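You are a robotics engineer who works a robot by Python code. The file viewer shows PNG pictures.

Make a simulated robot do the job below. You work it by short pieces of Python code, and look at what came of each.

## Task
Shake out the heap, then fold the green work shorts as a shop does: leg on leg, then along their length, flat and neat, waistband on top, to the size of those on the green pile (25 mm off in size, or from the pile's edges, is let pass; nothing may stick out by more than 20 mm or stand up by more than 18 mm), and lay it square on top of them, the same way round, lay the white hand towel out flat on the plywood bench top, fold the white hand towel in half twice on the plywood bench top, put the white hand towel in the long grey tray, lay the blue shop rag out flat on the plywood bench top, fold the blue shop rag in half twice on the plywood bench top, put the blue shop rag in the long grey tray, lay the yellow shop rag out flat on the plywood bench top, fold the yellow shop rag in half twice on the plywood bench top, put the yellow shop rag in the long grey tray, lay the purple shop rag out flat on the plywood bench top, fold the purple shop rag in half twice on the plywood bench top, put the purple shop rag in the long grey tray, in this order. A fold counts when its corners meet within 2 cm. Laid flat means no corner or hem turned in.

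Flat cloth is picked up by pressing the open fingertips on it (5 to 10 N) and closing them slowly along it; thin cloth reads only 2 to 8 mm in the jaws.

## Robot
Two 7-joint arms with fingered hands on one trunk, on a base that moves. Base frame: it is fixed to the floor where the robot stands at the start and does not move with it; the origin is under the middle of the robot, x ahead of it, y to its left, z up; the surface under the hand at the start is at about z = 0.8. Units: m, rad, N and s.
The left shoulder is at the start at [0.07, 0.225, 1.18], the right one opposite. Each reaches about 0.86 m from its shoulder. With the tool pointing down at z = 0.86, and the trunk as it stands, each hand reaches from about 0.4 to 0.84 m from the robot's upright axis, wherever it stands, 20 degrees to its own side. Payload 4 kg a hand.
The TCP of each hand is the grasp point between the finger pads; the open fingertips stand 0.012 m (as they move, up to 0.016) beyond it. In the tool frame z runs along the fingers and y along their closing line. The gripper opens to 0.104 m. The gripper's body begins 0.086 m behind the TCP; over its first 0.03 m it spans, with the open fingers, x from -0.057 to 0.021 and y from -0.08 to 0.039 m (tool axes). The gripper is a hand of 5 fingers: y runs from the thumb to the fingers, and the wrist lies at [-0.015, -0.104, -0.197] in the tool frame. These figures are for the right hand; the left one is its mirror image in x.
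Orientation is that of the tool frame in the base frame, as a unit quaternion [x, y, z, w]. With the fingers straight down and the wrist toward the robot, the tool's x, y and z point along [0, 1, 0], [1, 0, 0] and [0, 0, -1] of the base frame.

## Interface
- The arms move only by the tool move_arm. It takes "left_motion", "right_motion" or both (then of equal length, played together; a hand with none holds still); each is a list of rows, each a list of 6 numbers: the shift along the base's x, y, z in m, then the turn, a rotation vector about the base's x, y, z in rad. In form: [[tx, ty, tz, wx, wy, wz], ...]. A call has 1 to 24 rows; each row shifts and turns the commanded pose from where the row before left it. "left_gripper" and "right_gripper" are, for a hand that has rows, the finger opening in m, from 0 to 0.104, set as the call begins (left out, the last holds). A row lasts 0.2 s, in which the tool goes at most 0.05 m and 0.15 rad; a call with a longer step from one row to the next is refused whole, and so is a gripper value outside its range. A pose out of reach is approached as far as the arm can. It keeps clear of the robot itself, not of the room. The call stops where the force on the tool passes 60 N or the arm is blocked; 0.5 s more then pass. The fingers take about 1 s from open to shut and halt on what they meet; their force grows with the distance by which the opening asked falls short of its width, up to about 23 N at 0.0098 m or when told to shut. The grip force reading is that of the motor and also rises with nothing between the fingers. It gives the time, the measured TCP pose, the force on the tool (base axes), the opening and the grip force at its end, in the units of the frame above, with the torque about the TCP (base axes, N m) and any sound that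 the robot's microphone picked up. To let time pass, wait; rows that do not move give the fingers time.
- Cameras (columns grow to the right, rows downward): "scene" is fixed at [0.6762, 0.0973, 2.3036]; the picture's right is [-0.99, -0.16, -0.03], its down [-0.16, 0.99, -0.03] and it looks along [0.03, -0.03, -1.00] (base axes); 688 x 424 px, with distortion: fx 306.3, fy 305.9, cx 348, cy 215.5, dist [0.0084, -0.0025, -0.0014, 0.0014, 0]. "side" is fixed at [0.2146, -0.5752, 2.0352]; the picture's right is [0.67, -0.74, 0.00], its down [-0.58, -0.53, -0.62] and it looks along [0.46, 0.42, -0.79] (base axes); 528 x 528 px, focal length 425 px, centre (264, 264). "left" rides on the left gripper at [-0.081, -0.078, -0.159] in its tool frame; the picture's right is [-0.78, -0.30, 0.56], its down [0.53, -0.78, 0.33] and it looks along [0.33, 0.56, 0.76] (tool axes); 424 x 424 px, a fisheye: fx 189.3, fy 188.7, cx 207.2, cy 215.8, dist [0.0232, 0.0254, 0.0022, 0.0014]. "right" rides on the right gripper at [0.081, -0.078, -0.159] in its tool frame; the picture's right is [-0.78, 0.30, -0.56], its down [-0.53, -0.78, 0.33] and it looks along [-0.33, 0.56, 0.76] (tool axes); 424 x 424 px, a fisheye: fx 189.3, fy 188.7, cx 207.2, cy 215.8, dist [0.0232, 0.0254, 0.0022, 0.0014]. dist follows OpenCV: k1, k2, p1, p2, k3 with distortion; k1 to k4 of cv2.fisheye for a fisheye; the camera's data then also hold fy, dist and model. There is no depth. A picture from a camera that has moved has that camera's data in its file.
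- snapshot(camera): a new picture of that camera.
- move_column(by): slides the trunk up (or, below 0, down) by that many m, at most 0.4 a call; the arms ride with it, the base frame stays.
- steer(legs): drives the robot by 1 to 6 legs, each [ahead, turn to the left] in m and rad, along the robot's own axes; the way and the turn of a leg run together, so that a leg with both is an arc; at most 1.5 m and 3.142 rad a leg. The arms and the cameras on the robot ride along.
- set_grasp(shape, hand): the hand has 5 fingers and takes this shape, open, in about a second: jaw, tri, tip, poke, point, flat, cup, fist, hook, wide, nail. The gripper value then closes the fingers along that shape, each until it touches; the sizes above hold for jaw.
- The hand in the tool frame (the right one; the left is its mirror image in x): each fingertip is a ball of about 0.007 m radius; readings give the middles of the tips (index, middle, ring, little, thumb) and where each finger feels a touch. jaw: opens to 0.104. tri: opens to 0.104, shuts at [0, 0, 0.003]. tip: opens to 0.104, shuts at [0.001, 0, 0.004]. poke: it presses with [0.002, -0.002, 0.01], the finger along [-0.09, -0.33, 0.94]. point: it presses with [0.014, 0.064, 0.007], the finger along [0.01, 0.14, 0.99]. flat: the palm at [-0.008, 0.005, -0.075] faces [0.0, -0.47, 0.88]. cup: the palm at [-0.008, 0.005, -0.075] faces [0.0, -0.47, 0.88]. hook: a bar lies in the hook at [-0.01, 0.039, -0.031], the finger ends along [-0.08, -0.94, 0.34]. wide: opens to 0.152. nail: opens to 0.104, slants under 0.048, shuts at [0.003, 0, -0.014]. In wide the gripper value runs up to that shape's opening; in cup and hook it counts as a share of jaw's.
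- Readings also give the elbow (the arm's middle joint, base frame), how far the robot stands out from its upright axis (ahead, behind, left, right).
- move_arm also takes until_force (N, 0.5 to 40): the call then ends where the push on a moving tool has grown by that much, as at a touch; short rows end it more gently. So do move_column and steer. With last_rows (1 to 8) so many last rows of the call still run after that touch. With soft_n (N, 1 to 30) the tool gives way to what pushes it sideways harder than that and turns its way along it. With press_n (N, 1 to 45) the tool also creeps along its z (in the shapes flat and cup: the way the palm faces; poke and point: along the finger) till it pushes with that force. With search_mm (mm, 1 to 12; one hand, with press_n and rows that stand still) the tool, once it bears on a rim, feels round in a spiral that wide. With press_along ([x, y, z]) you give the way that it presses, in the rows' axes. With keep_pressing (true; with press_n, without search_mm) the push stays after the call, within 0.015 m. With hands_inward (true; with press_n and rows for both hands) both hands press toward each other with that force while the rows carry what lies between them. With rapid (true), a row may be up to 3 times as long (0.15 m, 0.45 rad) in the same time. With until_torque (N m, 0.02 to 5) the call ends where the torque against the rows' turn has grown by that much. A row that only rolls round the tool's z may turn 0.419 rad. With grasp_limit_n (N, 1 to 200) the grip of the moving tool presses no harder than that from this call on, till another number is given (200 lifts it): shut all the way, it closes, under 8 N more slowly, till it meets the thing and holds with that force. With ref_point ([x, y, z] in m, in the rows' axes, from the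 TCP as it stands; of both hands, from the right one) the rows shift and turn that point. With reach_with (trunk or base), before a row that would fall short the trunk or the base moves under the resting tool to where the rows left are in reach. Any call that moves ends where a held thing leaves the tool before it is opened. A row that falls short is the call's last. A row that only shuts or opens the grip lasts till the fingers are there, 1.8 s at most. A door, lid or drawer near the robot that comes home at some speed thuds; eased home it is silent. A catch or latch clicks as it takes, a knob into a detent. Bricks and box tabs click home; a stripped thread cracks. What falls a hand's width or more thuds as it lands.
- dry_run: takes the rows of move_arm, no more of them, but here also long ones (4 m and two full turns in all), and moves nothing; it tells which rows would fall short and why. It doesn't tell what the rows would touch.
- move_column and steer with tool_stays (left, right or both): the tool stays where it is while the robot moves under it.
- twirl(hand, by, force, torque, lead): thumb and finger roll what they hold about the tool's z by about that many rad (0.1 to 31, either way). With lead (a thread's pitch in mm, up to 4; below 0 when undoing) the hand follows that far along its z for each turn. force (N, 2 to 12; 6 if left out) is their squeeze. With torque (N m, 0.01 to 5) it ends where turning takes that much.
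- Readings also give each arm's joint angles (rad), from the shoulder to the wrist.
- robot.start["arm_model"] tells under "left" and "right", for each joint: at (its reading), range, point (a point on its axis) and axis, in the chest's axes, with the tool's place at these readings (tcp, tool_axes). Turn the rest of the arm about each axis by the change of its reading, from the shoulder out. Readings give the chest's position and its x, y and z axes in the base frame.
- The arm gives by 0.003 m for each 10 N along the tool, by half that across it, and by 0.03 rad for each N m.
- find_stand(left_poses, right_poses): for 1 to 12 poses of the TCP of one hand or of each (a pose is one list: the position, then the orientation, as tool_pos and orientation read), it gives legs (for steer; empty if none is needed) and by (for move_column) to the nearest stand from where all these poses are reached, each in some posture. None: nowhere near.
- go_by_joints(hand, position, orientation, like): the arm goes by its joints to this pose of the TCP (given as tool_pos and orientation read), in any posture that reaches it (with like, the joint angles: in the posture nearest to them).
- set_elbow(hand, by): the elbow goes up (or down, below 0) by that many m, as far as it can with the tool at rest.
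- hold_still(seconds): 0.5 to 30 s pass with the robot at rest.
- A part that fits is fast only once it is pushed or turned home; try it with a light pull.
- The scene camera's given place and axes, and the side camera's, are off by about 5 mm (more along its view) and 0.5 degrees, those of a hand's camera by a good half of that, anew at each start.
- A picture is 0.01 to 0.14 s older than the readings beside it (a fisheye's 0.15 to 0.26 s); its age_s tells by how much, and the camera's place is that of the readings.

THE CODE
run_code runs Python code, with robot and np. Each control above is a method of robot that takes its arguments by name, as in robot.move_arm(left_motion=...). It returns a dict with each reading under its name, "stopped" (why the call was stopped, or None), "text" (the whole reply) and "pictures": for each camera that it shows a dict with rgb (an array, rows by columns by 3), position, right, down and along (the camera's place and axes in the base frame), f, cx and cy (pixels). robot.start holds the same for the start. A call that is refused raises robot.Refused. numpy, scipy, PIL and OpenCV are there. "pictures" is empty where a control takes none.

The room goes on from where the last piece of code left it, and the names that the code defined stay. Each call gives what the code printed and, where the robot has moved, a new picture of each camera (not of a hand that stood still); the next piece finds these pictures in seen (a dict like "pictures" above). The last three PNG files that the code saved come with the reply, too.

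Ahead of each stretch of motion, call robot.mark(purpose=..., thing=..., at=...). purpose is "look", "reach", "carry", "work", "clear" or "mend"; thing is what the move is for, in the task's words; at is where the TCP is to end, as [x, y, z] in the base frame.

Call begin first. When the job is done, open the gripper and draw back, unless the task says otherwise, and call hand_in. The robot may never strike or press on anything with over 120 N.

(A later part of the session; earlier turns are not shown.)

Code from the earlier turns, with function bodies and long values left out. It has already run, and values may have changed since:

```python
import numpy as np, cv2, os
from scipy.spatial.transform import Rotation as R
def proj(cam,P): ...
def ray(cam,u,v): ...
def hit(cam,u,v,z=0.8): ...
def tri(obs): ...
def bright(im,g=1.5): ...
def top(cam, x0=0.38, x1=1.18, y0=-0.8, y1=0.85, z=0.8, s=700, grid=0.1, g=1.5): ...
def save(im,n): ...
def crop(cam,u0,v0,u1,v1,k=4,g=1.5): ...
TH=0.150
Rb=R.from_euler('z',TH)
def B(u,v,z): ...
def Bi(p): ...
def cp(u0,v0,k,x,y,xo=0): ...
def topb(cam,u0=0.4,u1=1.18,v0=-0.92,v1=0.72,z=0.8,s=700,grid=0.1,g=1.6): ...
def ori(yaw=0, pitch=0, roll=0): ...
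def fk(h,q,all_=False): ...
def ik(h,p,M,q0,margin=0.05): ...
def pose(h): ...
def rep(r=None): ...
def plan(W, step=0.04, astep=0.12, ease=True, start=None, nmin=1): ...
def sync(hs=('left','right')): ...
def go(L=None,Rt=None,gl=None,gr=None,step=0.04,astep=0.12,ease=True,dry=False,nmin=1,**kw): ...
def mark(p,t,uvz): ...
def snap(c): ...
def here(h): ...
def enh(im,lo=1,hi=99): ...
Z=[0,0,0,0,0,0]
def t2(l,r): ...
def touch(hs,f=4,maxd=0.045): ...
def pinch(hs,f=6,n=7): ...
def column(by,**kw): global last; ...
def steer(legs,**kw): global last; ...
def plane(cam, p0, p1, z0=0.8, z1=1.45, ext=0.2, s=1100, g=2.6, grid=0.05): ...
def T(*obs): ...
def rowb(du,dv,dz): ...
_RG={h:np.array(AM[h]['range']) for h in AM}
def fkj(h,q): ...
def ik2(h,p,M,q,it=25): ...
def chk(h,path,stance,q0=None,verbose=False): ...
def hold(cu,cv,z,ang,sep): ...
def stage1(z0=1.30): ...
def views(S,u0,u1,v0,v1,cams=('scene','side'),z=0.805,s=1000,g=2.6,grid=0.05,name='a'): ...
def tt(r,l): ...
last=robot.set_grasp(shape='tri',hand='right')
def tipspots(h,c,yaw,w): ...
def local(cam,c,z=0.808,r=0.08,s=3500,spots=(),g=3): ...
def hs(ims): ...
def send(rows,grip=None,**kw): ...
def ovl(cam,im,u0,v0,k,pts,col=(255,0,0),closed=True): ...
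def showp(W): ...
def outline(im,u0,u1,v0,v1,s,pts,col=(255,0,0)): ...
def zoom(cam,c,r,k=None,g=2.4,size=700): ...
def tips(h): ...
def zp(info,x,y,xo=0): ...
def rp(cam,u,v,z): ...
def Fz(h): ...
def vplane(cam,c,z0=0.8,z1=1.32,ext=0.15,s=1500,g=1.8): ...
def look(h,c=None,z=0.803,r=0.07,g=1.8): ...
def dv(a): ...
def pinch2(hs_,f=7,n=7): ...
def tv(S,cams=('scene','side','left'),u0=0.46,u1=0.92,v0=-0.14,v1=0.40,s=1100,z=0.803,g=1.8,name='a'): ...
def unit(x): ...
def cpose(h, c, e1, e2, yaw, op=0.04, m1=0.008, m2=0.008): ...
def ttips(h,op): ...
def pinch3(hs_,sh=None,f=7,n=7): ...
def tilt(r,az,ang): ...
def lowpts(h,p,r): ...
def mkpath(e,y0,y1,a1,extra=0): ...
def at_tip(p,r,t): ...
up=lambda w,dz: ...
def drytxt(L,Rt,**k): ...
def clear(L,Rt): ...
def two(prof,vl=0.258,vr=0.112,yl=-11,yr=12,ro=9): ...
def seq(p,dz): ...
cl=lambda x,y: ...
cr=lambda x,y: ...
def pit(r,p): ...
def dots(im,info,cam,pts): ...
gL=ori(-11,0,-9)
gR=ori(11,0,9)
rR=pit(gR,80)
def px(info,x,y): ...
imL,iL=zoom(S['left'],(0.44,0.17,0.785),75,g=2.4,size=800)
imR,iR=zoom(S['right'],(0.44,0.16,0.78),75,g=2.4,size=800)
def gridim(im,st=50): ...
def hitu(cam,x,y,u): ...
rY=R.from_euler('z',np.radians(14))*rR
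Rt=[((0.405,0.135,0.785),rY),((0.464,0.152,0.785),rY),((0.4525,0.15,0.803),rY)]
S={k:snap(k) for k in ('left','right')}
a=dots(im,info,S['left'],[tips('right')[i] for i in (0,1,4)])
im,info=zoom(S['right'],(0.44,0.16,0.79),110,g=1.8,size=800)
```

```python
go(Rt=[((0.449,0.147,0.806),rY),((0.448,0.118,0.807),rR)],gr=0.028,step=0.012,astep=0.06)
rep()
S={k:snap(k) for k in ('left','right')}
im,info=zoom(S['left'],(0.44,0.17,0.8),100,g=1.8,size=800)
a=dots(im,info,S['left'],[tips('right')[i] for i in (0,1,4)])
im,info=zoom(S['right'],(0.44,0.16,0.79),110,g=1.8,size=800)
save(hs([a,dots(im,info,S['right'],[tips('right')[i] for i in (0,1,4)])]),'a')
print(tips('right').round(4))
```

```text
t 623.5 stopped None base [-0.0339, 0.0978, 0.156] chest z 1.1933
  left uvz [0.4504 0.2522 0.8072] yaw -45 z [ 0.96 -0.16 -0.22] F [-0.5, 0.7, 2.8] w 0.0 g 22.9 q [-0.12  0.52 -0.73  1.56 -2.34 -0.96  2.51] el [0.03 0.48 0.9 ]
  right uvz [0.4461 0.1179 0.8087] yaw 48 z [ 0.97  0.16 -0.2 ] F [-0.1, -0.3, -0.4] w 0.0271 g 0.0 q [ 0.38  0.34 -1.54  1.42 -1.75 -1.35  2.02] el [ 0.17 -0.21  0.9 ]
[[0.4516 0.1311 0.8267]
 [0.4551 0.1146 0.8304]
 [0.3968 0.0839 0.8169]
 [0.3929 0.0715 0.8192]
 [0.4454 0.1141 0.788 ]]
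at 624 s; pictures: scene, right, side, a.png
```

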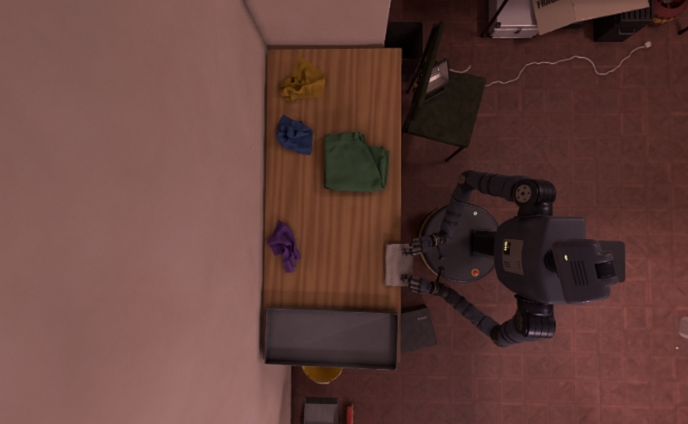

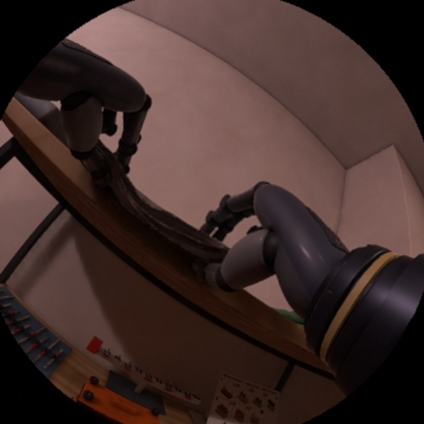

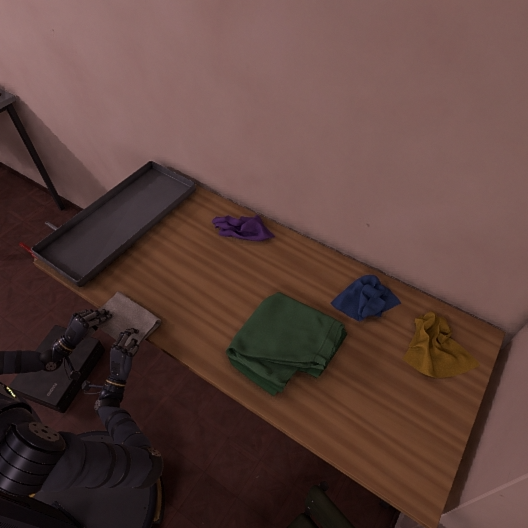

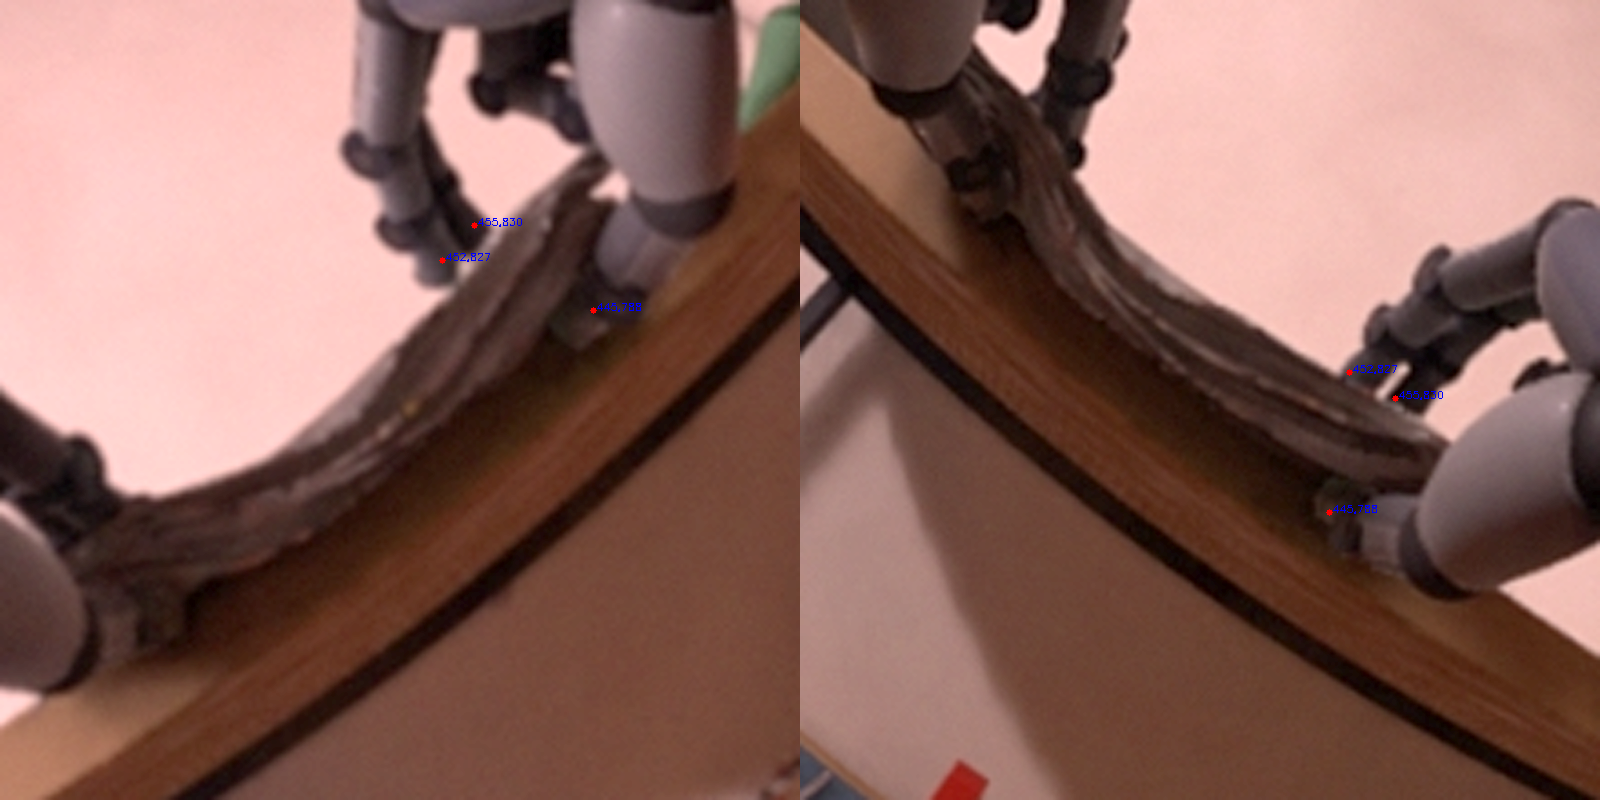

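```python
send({'right':[rowb(0.002,0,-0.001),Z,Z,Z,Z]},{'right':0.0})
rep();print(tips('right').round(4))
def pp(prof,vc,dv=0.067):
    return [((u,vc+dv,z),pit(gL,p)) for u,z,p in prof],[((u,vc-dv,z),pit(gR,p)) for u,z,p in prof]
lift=[(0.448,0.84,76),(0.47,0.92,60),(0.52,0.99,42)]
L,Rt=pp(lift,0.185)
print(clear(L,Rt),drytxt(L,Rt))
print(chk('left',L,(-0.019,0.102,0.3,1.193),verbose=True));print(chk('right',Rt,(-0.019,0.102,0.3,1.193),verbose=True))
lay=[(0.8,0.97,42),(1.04,0.93,42),(1.04,0.88,42),(1.0,0.826,35)]
L2,R2=pp(lay,0.535)
for cz in (1.193,1.13,1.07):
    print(cz,chk('left',L2,(0.225,0.325,7,cz),q0=[0.3,0.3,-1.0,1.6,0,-0.8,0.5]));print('    ',chk('right',R2,(0.225,0.325,7,cz),q0=[0.3,0.3,-1.0,1.6,0,-0.8,0.5]))
```

```text
t 625.0 stopped None base [-0.0339, 0.0978, 0.156] chest z 1.1933
  left uvz [0.4504 0.2522 0.8072] yaw -45 z [ 0.96 -0.16 -0.21] F [-0.2, -0.4, 3.3] w 0.0 g 22.9 q [-0.12  0.52 -0.73  1.56 -2.34 -0.96  2.51] el [0.03 0.48 0.9 ]
  right uvz [0.4488 0.1169 0.8074] yaw 48 z [ 0.97  0.16 -0.2 ] F [-0.1, 0.6, 1.4] w 0.0 g 11.7 q [ 0.39  0.34 -1.54  1.41 -1.75 -1.35  2.02] el [ 0.17 -0.21  0.9 ]
[[0.4515 0.1283 0.8072]
 [0.456  0.1104 0.8112]
 [0.3994 0.0831 0.8155]
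 [0.3948 0.0701 0.8183]
 [0.4506 0.115  0.7946]]
(np.float64(0.01), 1, 13, (np.int64(0), np.int64(0))) every row is in reach
    left [0.45 0.25 0.84] e0.000/0.000 x0.44 m0.63 [-0.16  0.6  -0.71  1.75 -2.19 -0.83  2.37] el [0.02 0.5  0.91] wr [0.24 0.32 0.8 ]
    left [0.47 0.25 0.92] e0.000/0.000 x0.33 m0.33 [-0.23  0.54 -0.41  2.18 -1.1  -0.38  1.35] el [0.   0.49 0.91] wr [0.26 0.32 0.93]
    left [0.52 0.25 0.99] e0.000/0.000 x0.30 m0.21 [ 0.37  0.81 -0.67  2.3  -0.07 -0.93  0.94] el [0.15 0.56 0.98] wr [0.32 0.32 1.07]
e0.000/0.000 x0.44 m0.63 | e0.000/0.000 x0.33 m0.33 | e0.000/0.000 x0.30 m0.21
    right [0.45 0.12 0.84] e0.000/0.000 x0.47 m0.74 [ 0.38  0.39 -1.49  1.61 -1.65 -1.27  1.88] el [ 0.17 -0.23  0.9 ] wr [0.24 0.05 0.8 ]
    right [0.47 0.12 0.92] e0.000/0.000 x0.37 m0.49 [ 0.41  0.45 -1.29  2.02 -1.1  -1.1   1.4 ] el [ 0.18 -0.25  0.91] wr [0.26 0.05 0.93]
    right [0.52 0.12 0.99] e0.000/0.000 x0.34 m0.38 [ 0.65  0.37 -1.07  2.13 -0.34 -1.28  1.01] el [ 0.25 -0.22  0.95] wr [0.32 0.05 1.07]
e0.000/0.000 x0.47 m0.74 | e0.000/0.000 x0.37 m0.49 | e0.000/0.000 x0.34 m0.38
1.193 e0.000/0.000 x0.38 m0.51 | e0.000/0.000 x0.61 m0.69 | e0.000/0.000 x0.63 m0.47 | e0.000/0.000 x0.62 m0.65
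     e0.000/0.000 x0.43 m0.35 | e0.000/0.000 x0.62 m0.22 | e0.000/0.000 x0.64 m0.12 | e0.000/0.000 x0.63 m0.20
1.13 e0.000/0.000 x0.36 m0.44 | e0.000/0.000 x0.60 m0.84 | e0.000/0.000 x0.61 m0.73 | e0.000/0.000 x0.59 m0.88
     e0.000/0.000 x0.41 m0.33 | e0.000/0.000 x0.61 m0.26 | e0.000/0.000 x0.62 m0.24 | e0.000/0.000 x0.61 m0.29
1.07 e0.000/0.000 x0.35 m0.41 | e0.000/0.000 x0.59 m0.82 | e0.000/0.000 x0.60 m0.81 | e0.000/0.000 x0.57 m0.87
     e0.000/0.000 x0.41 m0.31 | e0.000/0.000 x0.60 m0.28 | e0.000/0.000 x0.61 m0.28 | e0.000/0.000 x0.59 m0.33
at 625 s; pictures: scene, right, side
```

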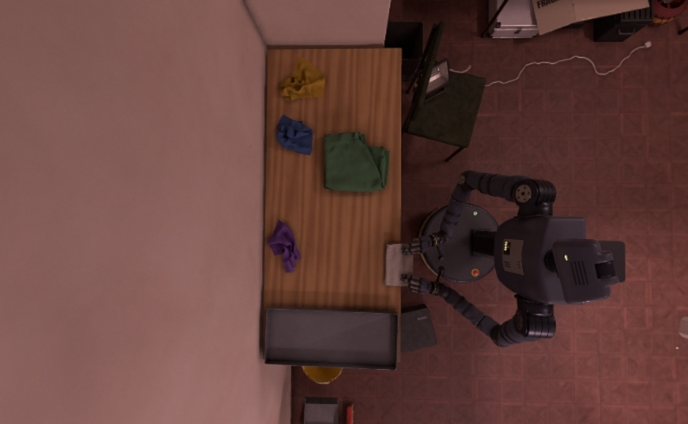

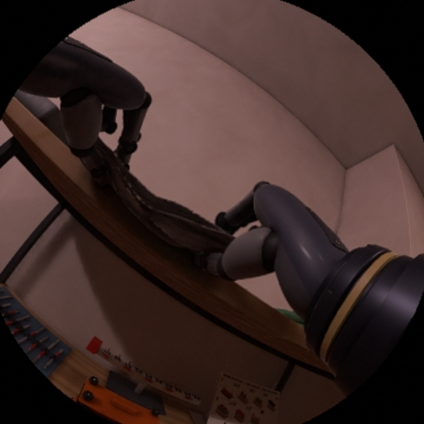

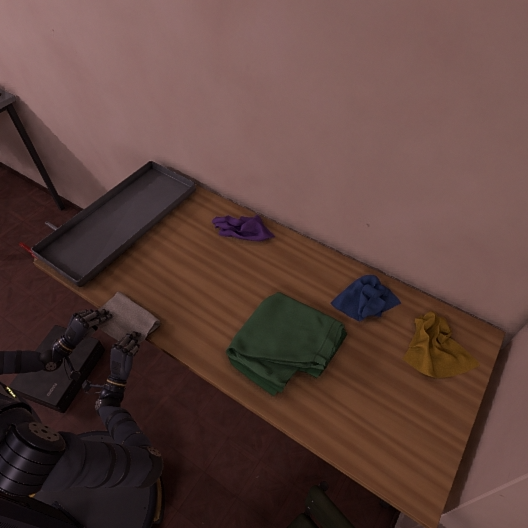

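```python
gL=ori(-13,0,-9);gR=ori(13,0,9)
lift=[(0.449,0.84,76),(0.48,0.915,61),(0.60,0.985,46)]
L,Rt=pp(lift,0.1847,0.0677)
print(clear(L,Rt),drytxt(L,Rt))
mark('carry','white hand towel',(1.0,0.535,0.826))
go(L,Rt,step=0.03,astep=0.09)
rep()
S={k:snap(k) for k in ('left','right','side')}
save(hs([zoom(S['left'],(0.63,0.185,0.95),130,g=1.6,size=600)[0],zoom(S['right'],(0.63,0.185,0.95),130,g=1.6,size=600)[0],zoom(S['side'],(0.63,0.185,0.95),60,g=1.8,size=600)[0]]),'a')
```

```text
(np.float64(0.014), 0, 15, (np.int64(0), np.int64(0))) every row is in reach
t 628.2 stopped None base [-0.0339, 0.0978, 0.156] chest z 1.1929
  left uvz [0.5995 0.2517 0.9846] yaw -18 z [ 0.68 -0.16 -0.71] F [0.7, -0.3, -1.2] w 0.0 g 23.2 q [ 0.22 -0.02 -0.02  2.02 -2.83  0.85  2.84] el [0.14 0.32 0.88]
  right uvz [0.6016 0.1167 0.9847] yaw 18 z [ 0.69  0.16 -0.71] F [0.3, 0.2, 0.0] w 0.0 g 22.7 q [ 0.83  0.41 -1.15  1.87 -0.31 -1.04  1.15] el [ 0.29 -0.23  0.99]
at 628 s; pictures: scene, right, left, side, a.png
```

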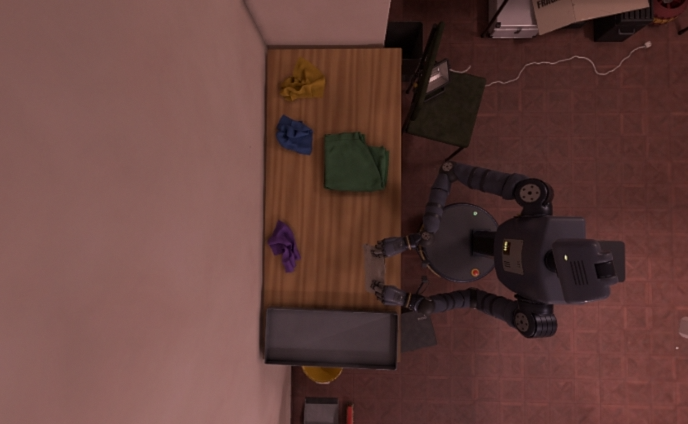

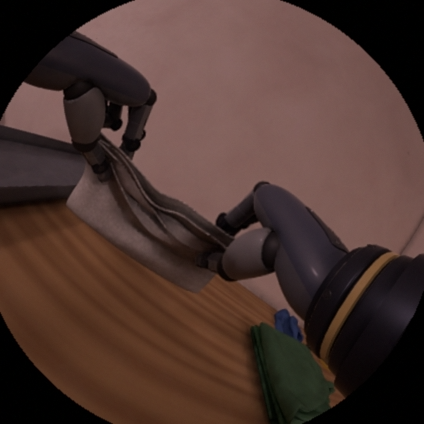

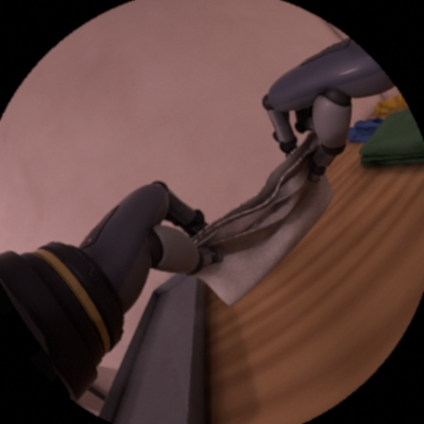

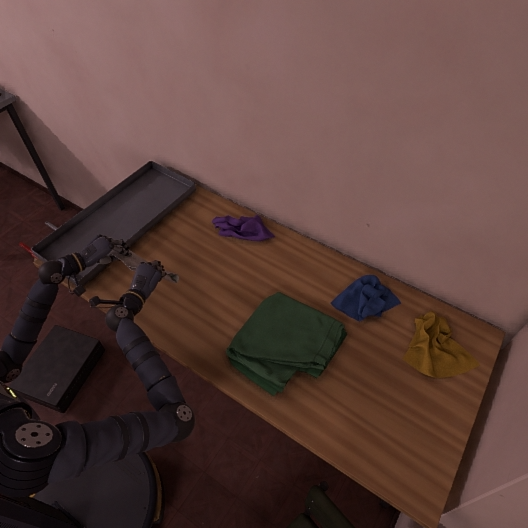

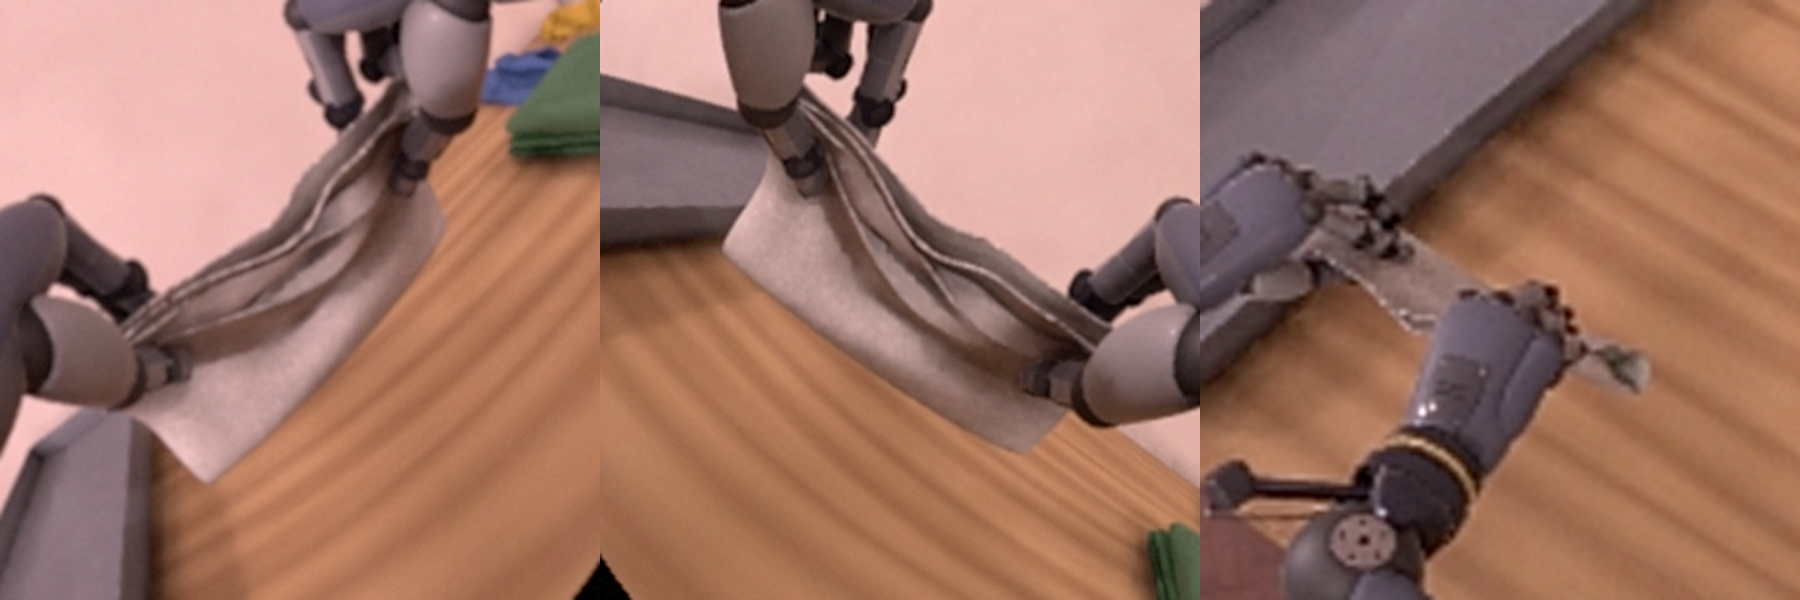

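```python
print(_RG['left'].round(2).tolist())
fL=T((S['left'],*px(zoom(S['left'],(0.63,0.185,0.95),130,size=600)[1],208,483)),(S['right'],*px(zoom(S['right'],(0.63,0.185,0.95),130,size=600)[1],124,248)))
fR=T((S['left'],*px(zoom(S['left'],(0.63,0.185,0.95),130,size=600)[1],446,228)),(S['right'],*px(zoom(S['right'],(0.63,0.185,0.95),130,size=600)[1],428,452)))
print(fL,fR)
def tobase(path,stance):
    # path given for a future stance -> the same relative to the present stance (for dry runs)
    su,sv,hd,cz=stance;x,y,h0=last['robot x, y, heading'];c0=Bi([x,y,0]);a=h0-TH-np.radians(hd);Rz=R.from_euler('z',a);dz=last['chest position'][2]-cz
    return [(tuple(Rz.apply(np.array(p)-[su,sv,0])+c0+[0,0,dz]),Rz*r) for p,r in path]
st=(0.225,0.325,7,1.15)
lay=[(0.9,0.975,44),(1.03,0.93,42),(1.03,0.88,42),(1.0,0.826,35)]
L2,R2=pp(lay,0.535,0.0677)
print(drytxt(tobase(L2,st),tobase(R2,st)))
print(chk('left',L2,st,verbose=True));print(chk('right',R2,st,verbose=True))
```

```text
[[-1.15, 2.97], [-0.4, 2.57], [-2.57, 2.57], [0.03, 2.51], [-2.86, 2.86], [-2.01, 2.01], [-3.0, 3.0]]
(array([0.6145, 0.2845, 0.9072]), array([0.0004, 0.0004])) (array([0.6656, 0.0683, 0.9061]), array([0.001, 0.001]))
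every row is in reach
    left [0.9  0.6  0.98] e0.000/0.000 x0.46 m0.35 [ 0.55  0.02  0.16  1.67 -2.51  0.99  2.54] el [0.45 0.59 0.88] wr [0.7  0.67 1.05]
    left [1.03 0.6  0.93] e0.000/0.000 x0.59 m0.44 [ 0.9   0.04  0.09  0.9  -2.34  0.65  2.26] el [0.53 0.6  0.96] wr [0.83 0.67 1.01]
    left [1.03 0.6  0.88] e0.000/0.000 x0.61 m0.46 [ 0.88  0.06  0.06  0.77 -2.15  0.55  2.08] el [0.53 0.61 0.96] wr [0.83 0.67 0.96]
    left [1.   0.6  0.83] e0.000/0.000 x0.60 m0.49 [ 0.79  0.09 -0.    0.84 -2.24  0.59  2.24] el [0.51 0.61 0.93] wr [0.81 0.67 0.93]
e0.000/0.000 x0.46 m0.35 | e0.000/0.000 x0.59 m0.44 | e0.000/0.000 x0.61 m0.46 | e0.000/0.000 x0.60 m0.49
    right [0.9  0.47 0.98] e0.000/0.000 x0.49 m0.55 [ 0.99  0.15 -1.12  1.54 -0.26 -1.12  1.12] el [0.6  0.11 0.98] wr [0.7  0.4  1.05]
    right [1.03 0.47 0.93] e0.000/0.000 x0.60 m0.37 [ 1.13 -0.03 -1.11  0.81 -0.25 -0.63  1.21] el [0.62 0.18 1.02] wr [0.83 0.4  1.01]
    right [1.03 0.47 0.88] e0.000/0.000 x0.62 m0.32 [ 1.09 -0.08 -1.12  0.68 -0.42 -0.54  1.37] el [0.61 0.19 1.01] wr [0.83 0.4  0.96]
    right [1.   0.47 0.83] e0.000/0.000 x0.61 m0.34 [ 1.02 -0.06 -1.15  0.73 -0.29 -0.58  1.3 ] el [0.6  0.18 0.99] wr [0.81 0.4  0.93]
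e0.000/0.000 x0.49 m0.55 | e0.000/0.000 x0.60 m0.37 | e0.000/0.000 x0.62 m0.32 | e0.000/0.000 x0.61 m0.34
at 628 s; pictures: scene, side
```

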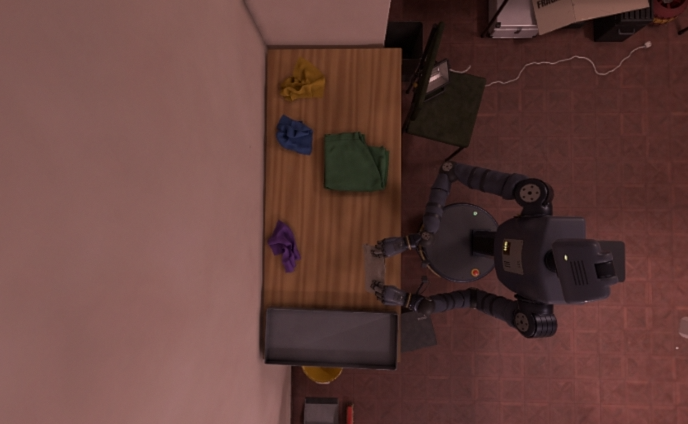

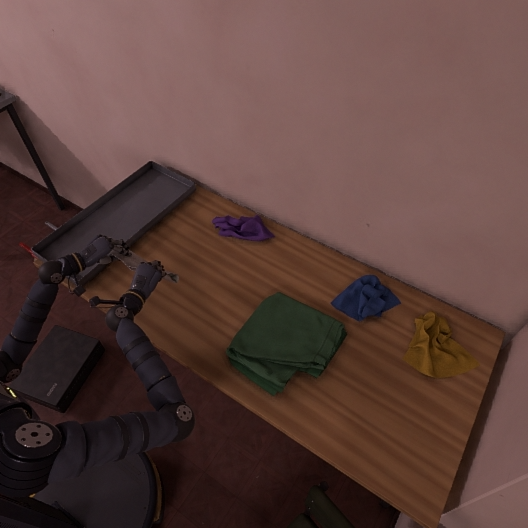

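```python
def legs_to(u,v,hd,back=False):
    x,y,h0=last['robot x, y, heading'];c=Bi([x,y,0])[:2];d=np.array([u,v])-c;a=np.arctan2(d[1],d[0]);h=h0-TH;n=np.linalg.norm(d)
    if back: a=(a+2*np.pi)%(2*np.pi)-np.pi;n=-n
    return [[0,float(a-h)],[float(n),0],[0,float(np.radians(hd)-a)]]
lg=legs_to(0.226,0.325,7);print(lg)
steer(lg);rep()
S={k:snap(k) for k in ('left','right','side','scene')}
save(np.hstack([topb(S[k],0.45,1.16,0.33,0.75,z=0.84,s=1100,g=1.8,grid=0.05) for k in ('scene','side','left','right')]),'a')
```

```text
[[0, 0.7331368897597234], [0.3313770397759529, 0], [0, -0.6169638421201202]]
base uv [0.2   0.304] heading 41.9 stopped in leg 2: the robot was blocked (the scanner: something stands in the base's way); the commanded pose is now the measured one
t 636.9 stopped stopped in leg 2: the robot was blocked (the scanner: something stands in the base's way); the commanded pose is now the measured one base [0.1524, 0.33, 0.881] chest z 1.192
  left uvz [0.5627 0.8209 0.9848] yaw 23 z [ 0.61  0.34 -0.71] F [0.6, 0.2, -0.6] w 0.0 g 23.5 q [ 0.22 -0.02 -0.02  2.02 -2.83  0.86  2.83] el [0.17 0.57 0.88]
  right uvz [0.6524 0.721  0.9844] yaw 60 z [ 0.41  0.57 -0.71] F [-0.2, 1.4, 0.2] w 0.0 g 22.6 q [ 0.83  0.41 -1.15  1.88 -0.31 -1.04  1.15] el [0.65 0.25 0.99]
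at 637 s; pictures: scene, right, left, side, a.png
```

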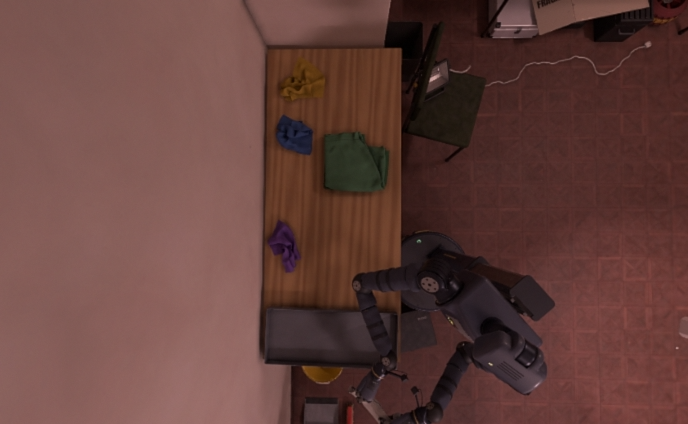

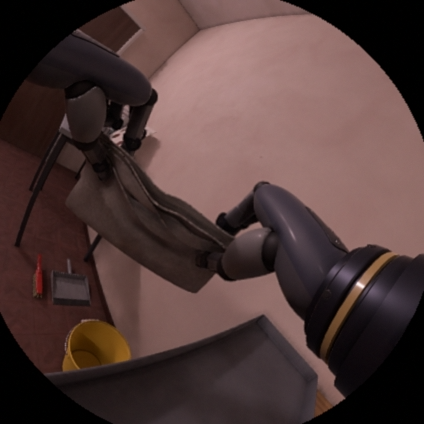

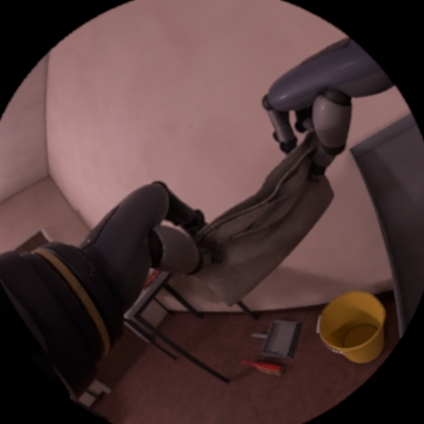

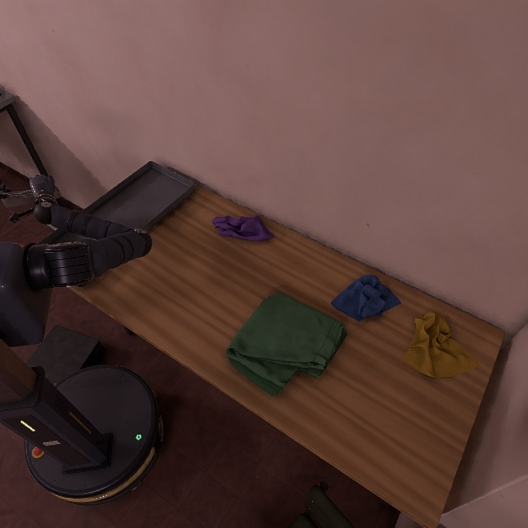

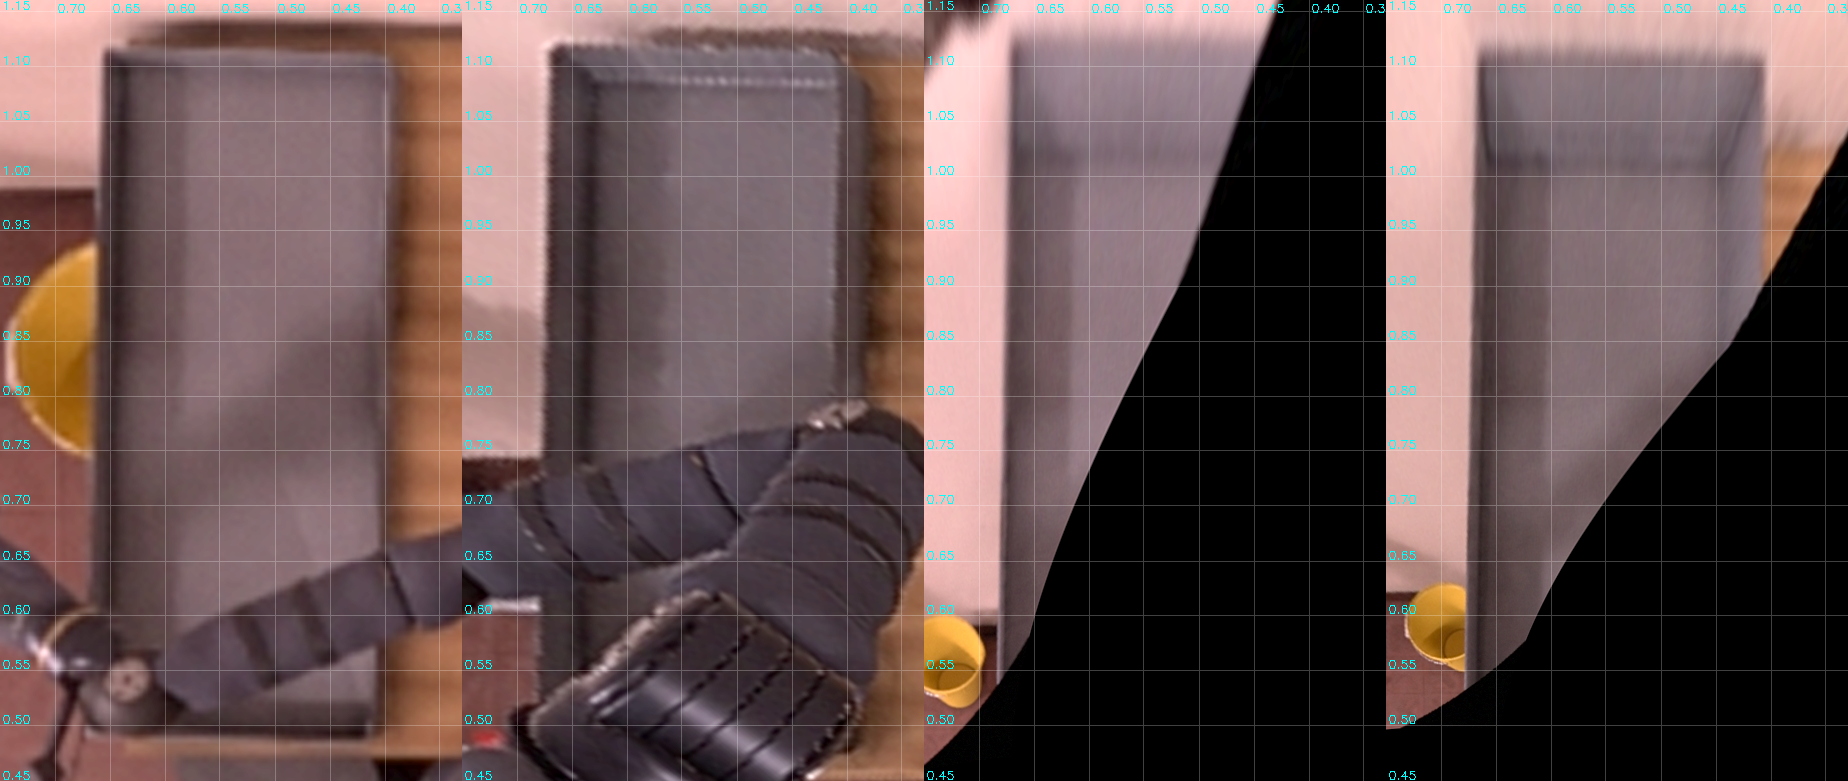

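```python
save(np.hstack([topb(S[k],-0.15,0.75,-0.05,0.95,z=0.15,s=800,g=2.2,grid=0.1) for k in ('scene','side')]),'a')
for hd in (7,12,17):
  for cz in (1.19,1.13):
    st=(0.2,0.304,hd,cz)
    lay=[(0.88,0.975,44),(1.03,0.915,42),(1.02,0.87,42),(1.0,0.826,37)]
    L2,R2=pp(lay,0.535,0.0677)
    print(hd,cz,drytxt(tobase(L2,st),tobase(R2,st)))
    print('   ',chk('left',L2,st));print('   ',chk('right',R2,st))
```

```text
7 1.19 left hand would fall short: row 9 (row 9: the arm is stretched; short by 0.028 m and 0.0 rad; the last pose is in reach with the trunk moved by -0.05 m; with reach_with the robot looks for a place from which the rows are in reach)
right hand would fall short: row 8, 9 (row 8: the arm is stretched; short by 0.019 m and 0.0 rad; t
    e0.000/0.000 x0.48 m0.47 | e0.000/0.000 x0.64 m0.33 | e0.001/0.001 x0.64 m0.09 | e0.001/0.001 x0.64 m0.09
    e0.000/0.000 x0.51 m0.48 | e0.008/0.008 x0.64 m0.06 | e0.014/0.014 x0.64 m0.10 | e0.015/0.015 x0.64 m0.04
7 1.13 every row is in reach
    e0.000/0.000 x0.47 m0.38 | e0.000/0.000 x0.62 m0.48 | e0.000/0.000 x0.62 m0.48 | e0.000/0.000 x0.62 m0.49
    e0.000/0.000 x0.50 m0.48 | e0.000/0.000 x0.63 m0.19 | e0.000/0.000 x0.64 m0.17 | e0.000/0.000 x0.63 m0.19
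12 1.19 left hand would fall short: row 8, 9 (row 8: the arm is stretched; short by 0.024 m and 0.0 rad; the last pose is in reach with the trunk moved by -0.1 m; with reach_with the robot looks for a place from which the rows are in reach)
right hand would fall short: row 10 (row 10: the arm is stretched; short by 0.013 m and 0.017 rad
    e0.000/0.000 x0.50 m0.44 | e0.013/0.013 x0.64 m0.04 | e0.050/0.050 x0.64 m0.16 | e0.018/0.018 x0.64 m0.04
    e0.000/0.000 x0.49 m0.59 | e0.000/0.000 x0.63 m0.32 | e0.000/0.000 x0.64 m0.26 | e0.000/0.000 x0.64 m0.24
12 1.13 left hand would fall short: row 8 (row 8: the arm is stretched; short by 0.003 m and 0.0 rad; another posture of the arm reaches the last pose; with reach_with the robot looks for a place from which the rows are in reach)
    e0.000/0.000 x0.48 m0.38 | e0.000/0.000 x0.64 m0.23 | e0.000/0.000 x0.64 m0.14 | e0.000/0.000 x0.64 m0.27
    e0.000/0.000 x0.48 m0.59 | e0.000/0.000 x0.61 m0.39 | e0.000/0.000 x0.62 m0.38 | e0.000/0.000 x0.62 m0.38
17 1.19 left hand would fall short: row 8, 9, 10 (row 8: the arm is stretched; short by 0.026 m and 0.0 rad; the last pose is in reach with the trunk moved by -0.15 m; with reach_with the robot looks for a place from which the rows are in reach)
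    e0.000/0.000 x0.52 m0.39 | e0.048/0.048 x0.64 m0.20 | e0.040/0.040 x0.64 m0.04 | e0.065/0.065 x0.64 m0.19
    e0.000/0.000 x0.47 m0.70 | e0.000/0.000 x0.61 m0.50 | e0.000/0.000 x0.62 m0.46 | e0.000/0.000 x0.62 m0.45
17 1.13 left hand would fall short: row 8, 9 (row 8: the arm is stretched; short by 0.009 m and 0.0 rad; the last pose is in reach with the trunk moved by -0.1 m; with reach_with the robot looks for a place from which the rows are in reach)
    e0.000/0.000 x0.50 m0.36 | e0.047/0.047 x0.64 m0.14 | e0.018/0.018 x0.64 m0.04 | e0.014/0.014 x0.64 m0.04
    e0.000/0.000 x0.46 m0.71 | e0.000/0.000 x0.59 m0.55 | e0.000/0.000 x0.60 m0.54 | e0.000/0.000 x0.60 m0.54
at 637 s; pictures: scene, side, a.png
```

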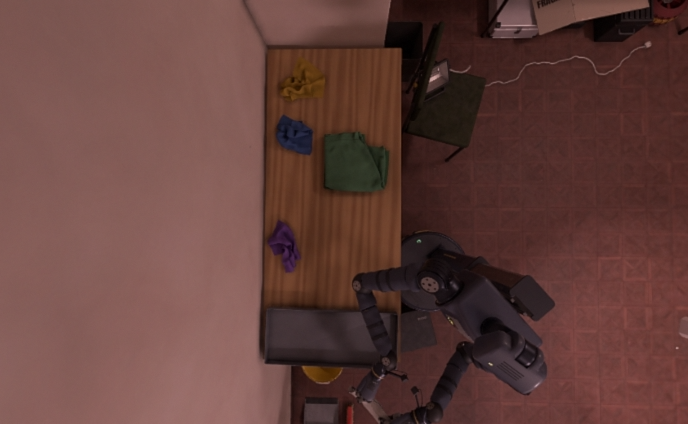

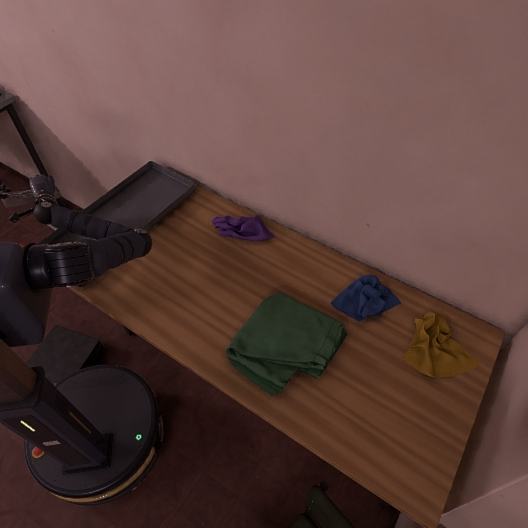

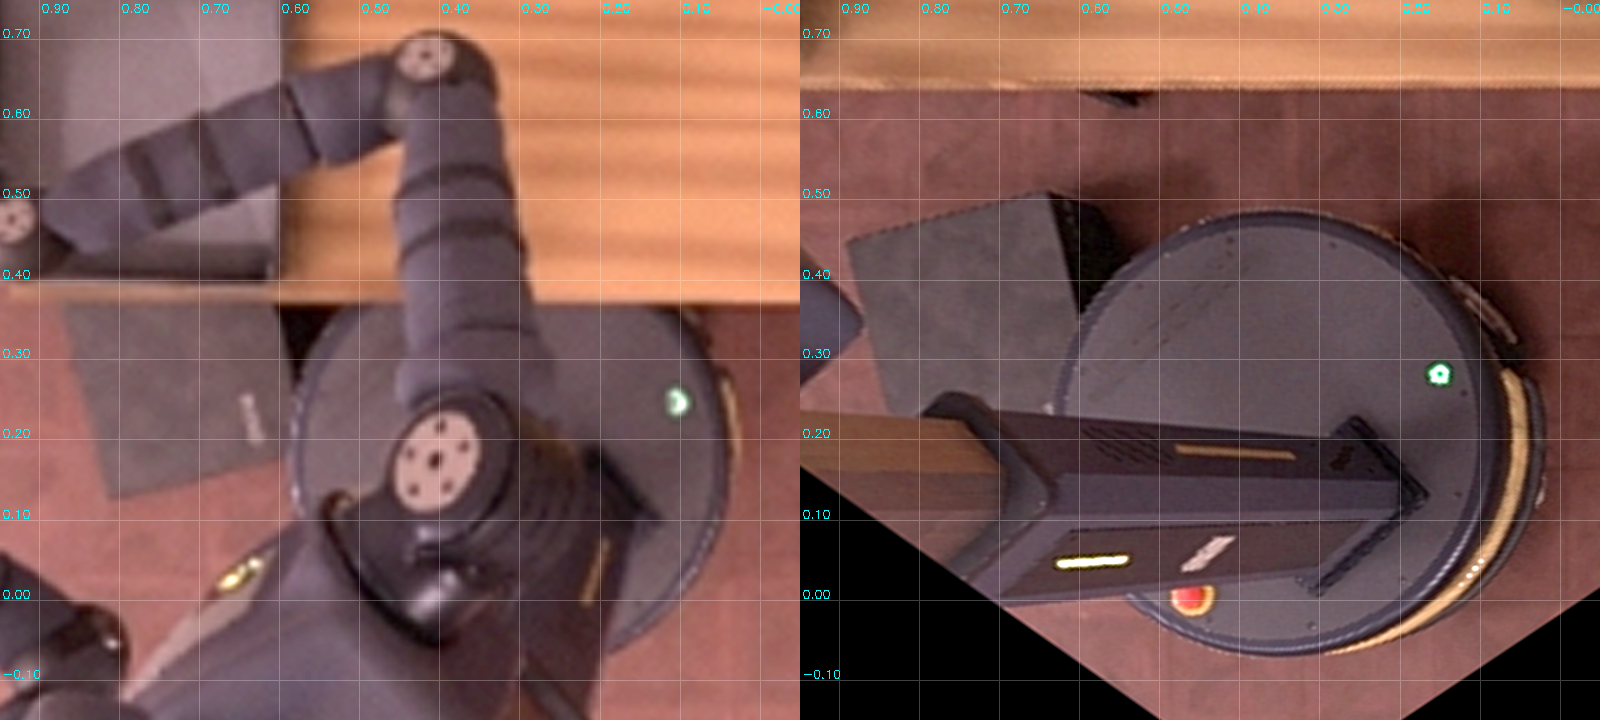

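```python
steer([[0,float(np.radians(8.5)-(last['robot x, y, heading'][2]-TH))]]);rep()
L,Rt=pp([(0.90,1.01,45),(1.005,1.0,43)],0.529,0.0677)
print(clear(L,Rt),drytxt(L,Rt))
```

```text
base uv [0.198 0.3  ] heading 23.3 stopped in leg 1: the robot was blocked (the scanner: something stands in the base's way); the commanded pose is now the measured one
t 642.5 stopped stopped in leg 1: the robot was blocked (the scanner: something stands in the base's way); the commanded pose is now the measured one base [0.1506, 0.3259, 0.556] chest z 1.192
  left uvz [0.7098 0.6748 0.9837] yaw 4 z [ 0.69  0.13 -0.71] F [0.1, -0.4, -0.4] w 0.0 g 22.8 q [ 0.22 -0.02 -0.02  2.02 -2.83  0.86  2.83] el [0.26 0.56 0.87]
  right uvz [0.7642 0.5493 0.9841] yaw 41 z [ 0.57  0.41 -0.71] F [-1.1, 0.9, 0.5] w 0.0 g 22.7 q [ 0.83  0.41 -1.15  1.88 -0.31 -1.04  1.15] el [0.61 0.1  0.99]
(np.float64(0.017), 2, 17, (np.int64(0), np.int64(0))) left hand would fall short: row 9 (row 9: the arm is stretched; short by 0.016 m and 0.0 rad; no clear posture reaches the last pose from here; it does with the base 0.1 m ahead and 0.0 to the left; with reach_with the robot looks for a place from which the rows are in reach)
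at 643 s; pictures: scene, right, left, side
```

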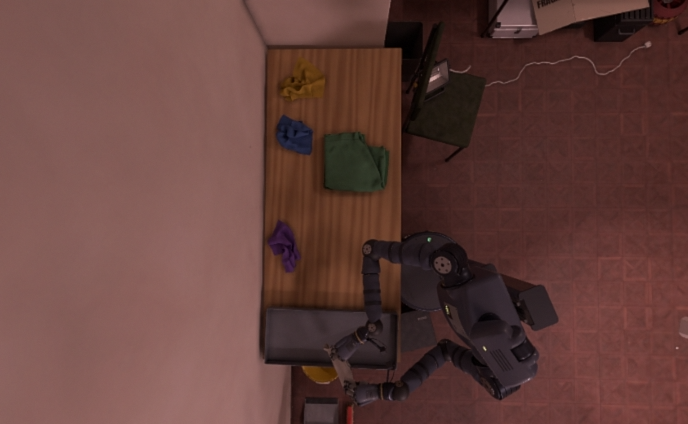

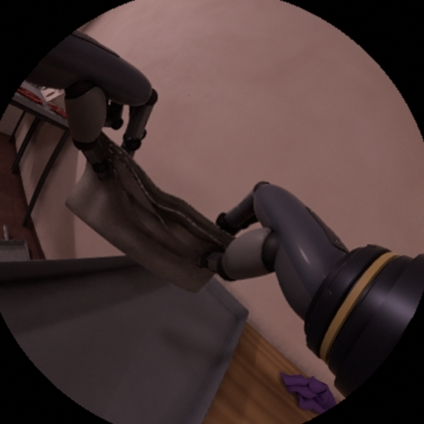

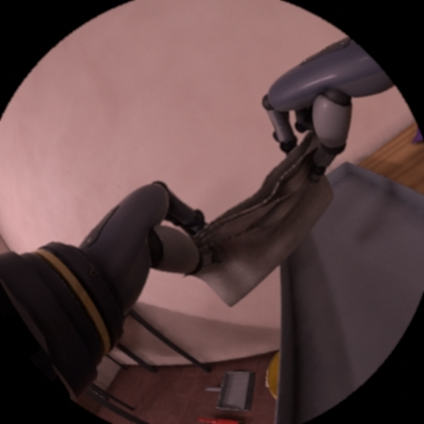

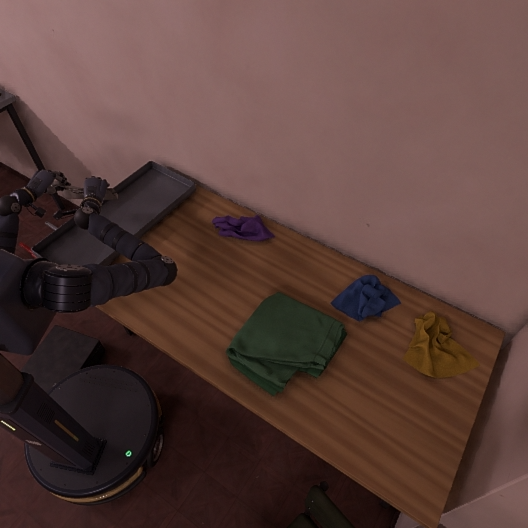

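```python
mark('mend','white hand towel',(0.83,0.47,0.984))
h=last['robot x, y, heading'][2]-TH
steer([[-0.075,0],[0,float(np.radians(-3)-h)],[0.098,float(np.radians(12))]]);rep()
L,Rt=pp([(0.92,1.0,45),(1.03,0.99,43)],0.529,0.0677)
print(clear(L,Rt),drytxt(L,Rt))
```

```text
base uv [0.127 0.271] heading 0.2 stopped in leg 2: the robot was blocked (the scanner: something stands in the base's way); the commanded pose is now the measured one
t 649.0 stopped stopped in leg 2: the robot was blocked (the scanner: something stands in the base's way); the commanded pose is now the measured one base [0.0848, 0.2868, 0.154] chest z 1.1924
  left uvz [0.7482 0.4124 0.9856] yaw -19 z [ 0.68 -0.15 -0.71] F [1.1, -0.7, -0.1] w 0.0 g 22.9 q [ 0.22 -0.02 -0.02  2.02 -2.83  0.86  2.83] el [0.29 0.49 0.87]
  right uvz [0.7495 0.2797 0.9831] yaw 18 z [ 0.69  0.15 -0.71] F [-0.5, 0.5, 0.0] w 0.0 g 23.0 q [ 0.83  0.41 -1.15  1.87 -0.31 -1.04  1.15] el [ 0.43 -0.07  0.99]
(np.float64(0.017), 1, 20, (np.int64(0), np.int64(0))) left hand would fall short: row 10, 11 (row 10: the arm is stretched; short by 0.009 m and 0.0 rad; no clear posture reaches the last pose from here; it does with the base 0.1 m ahead and 0.0 to the left; with reach_with the robot looks for a place from which the rows are in reach)
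right hand would fall short: row 8, 9, 10, 11 (
at 649 s; pictures: scene, right, left, side
```

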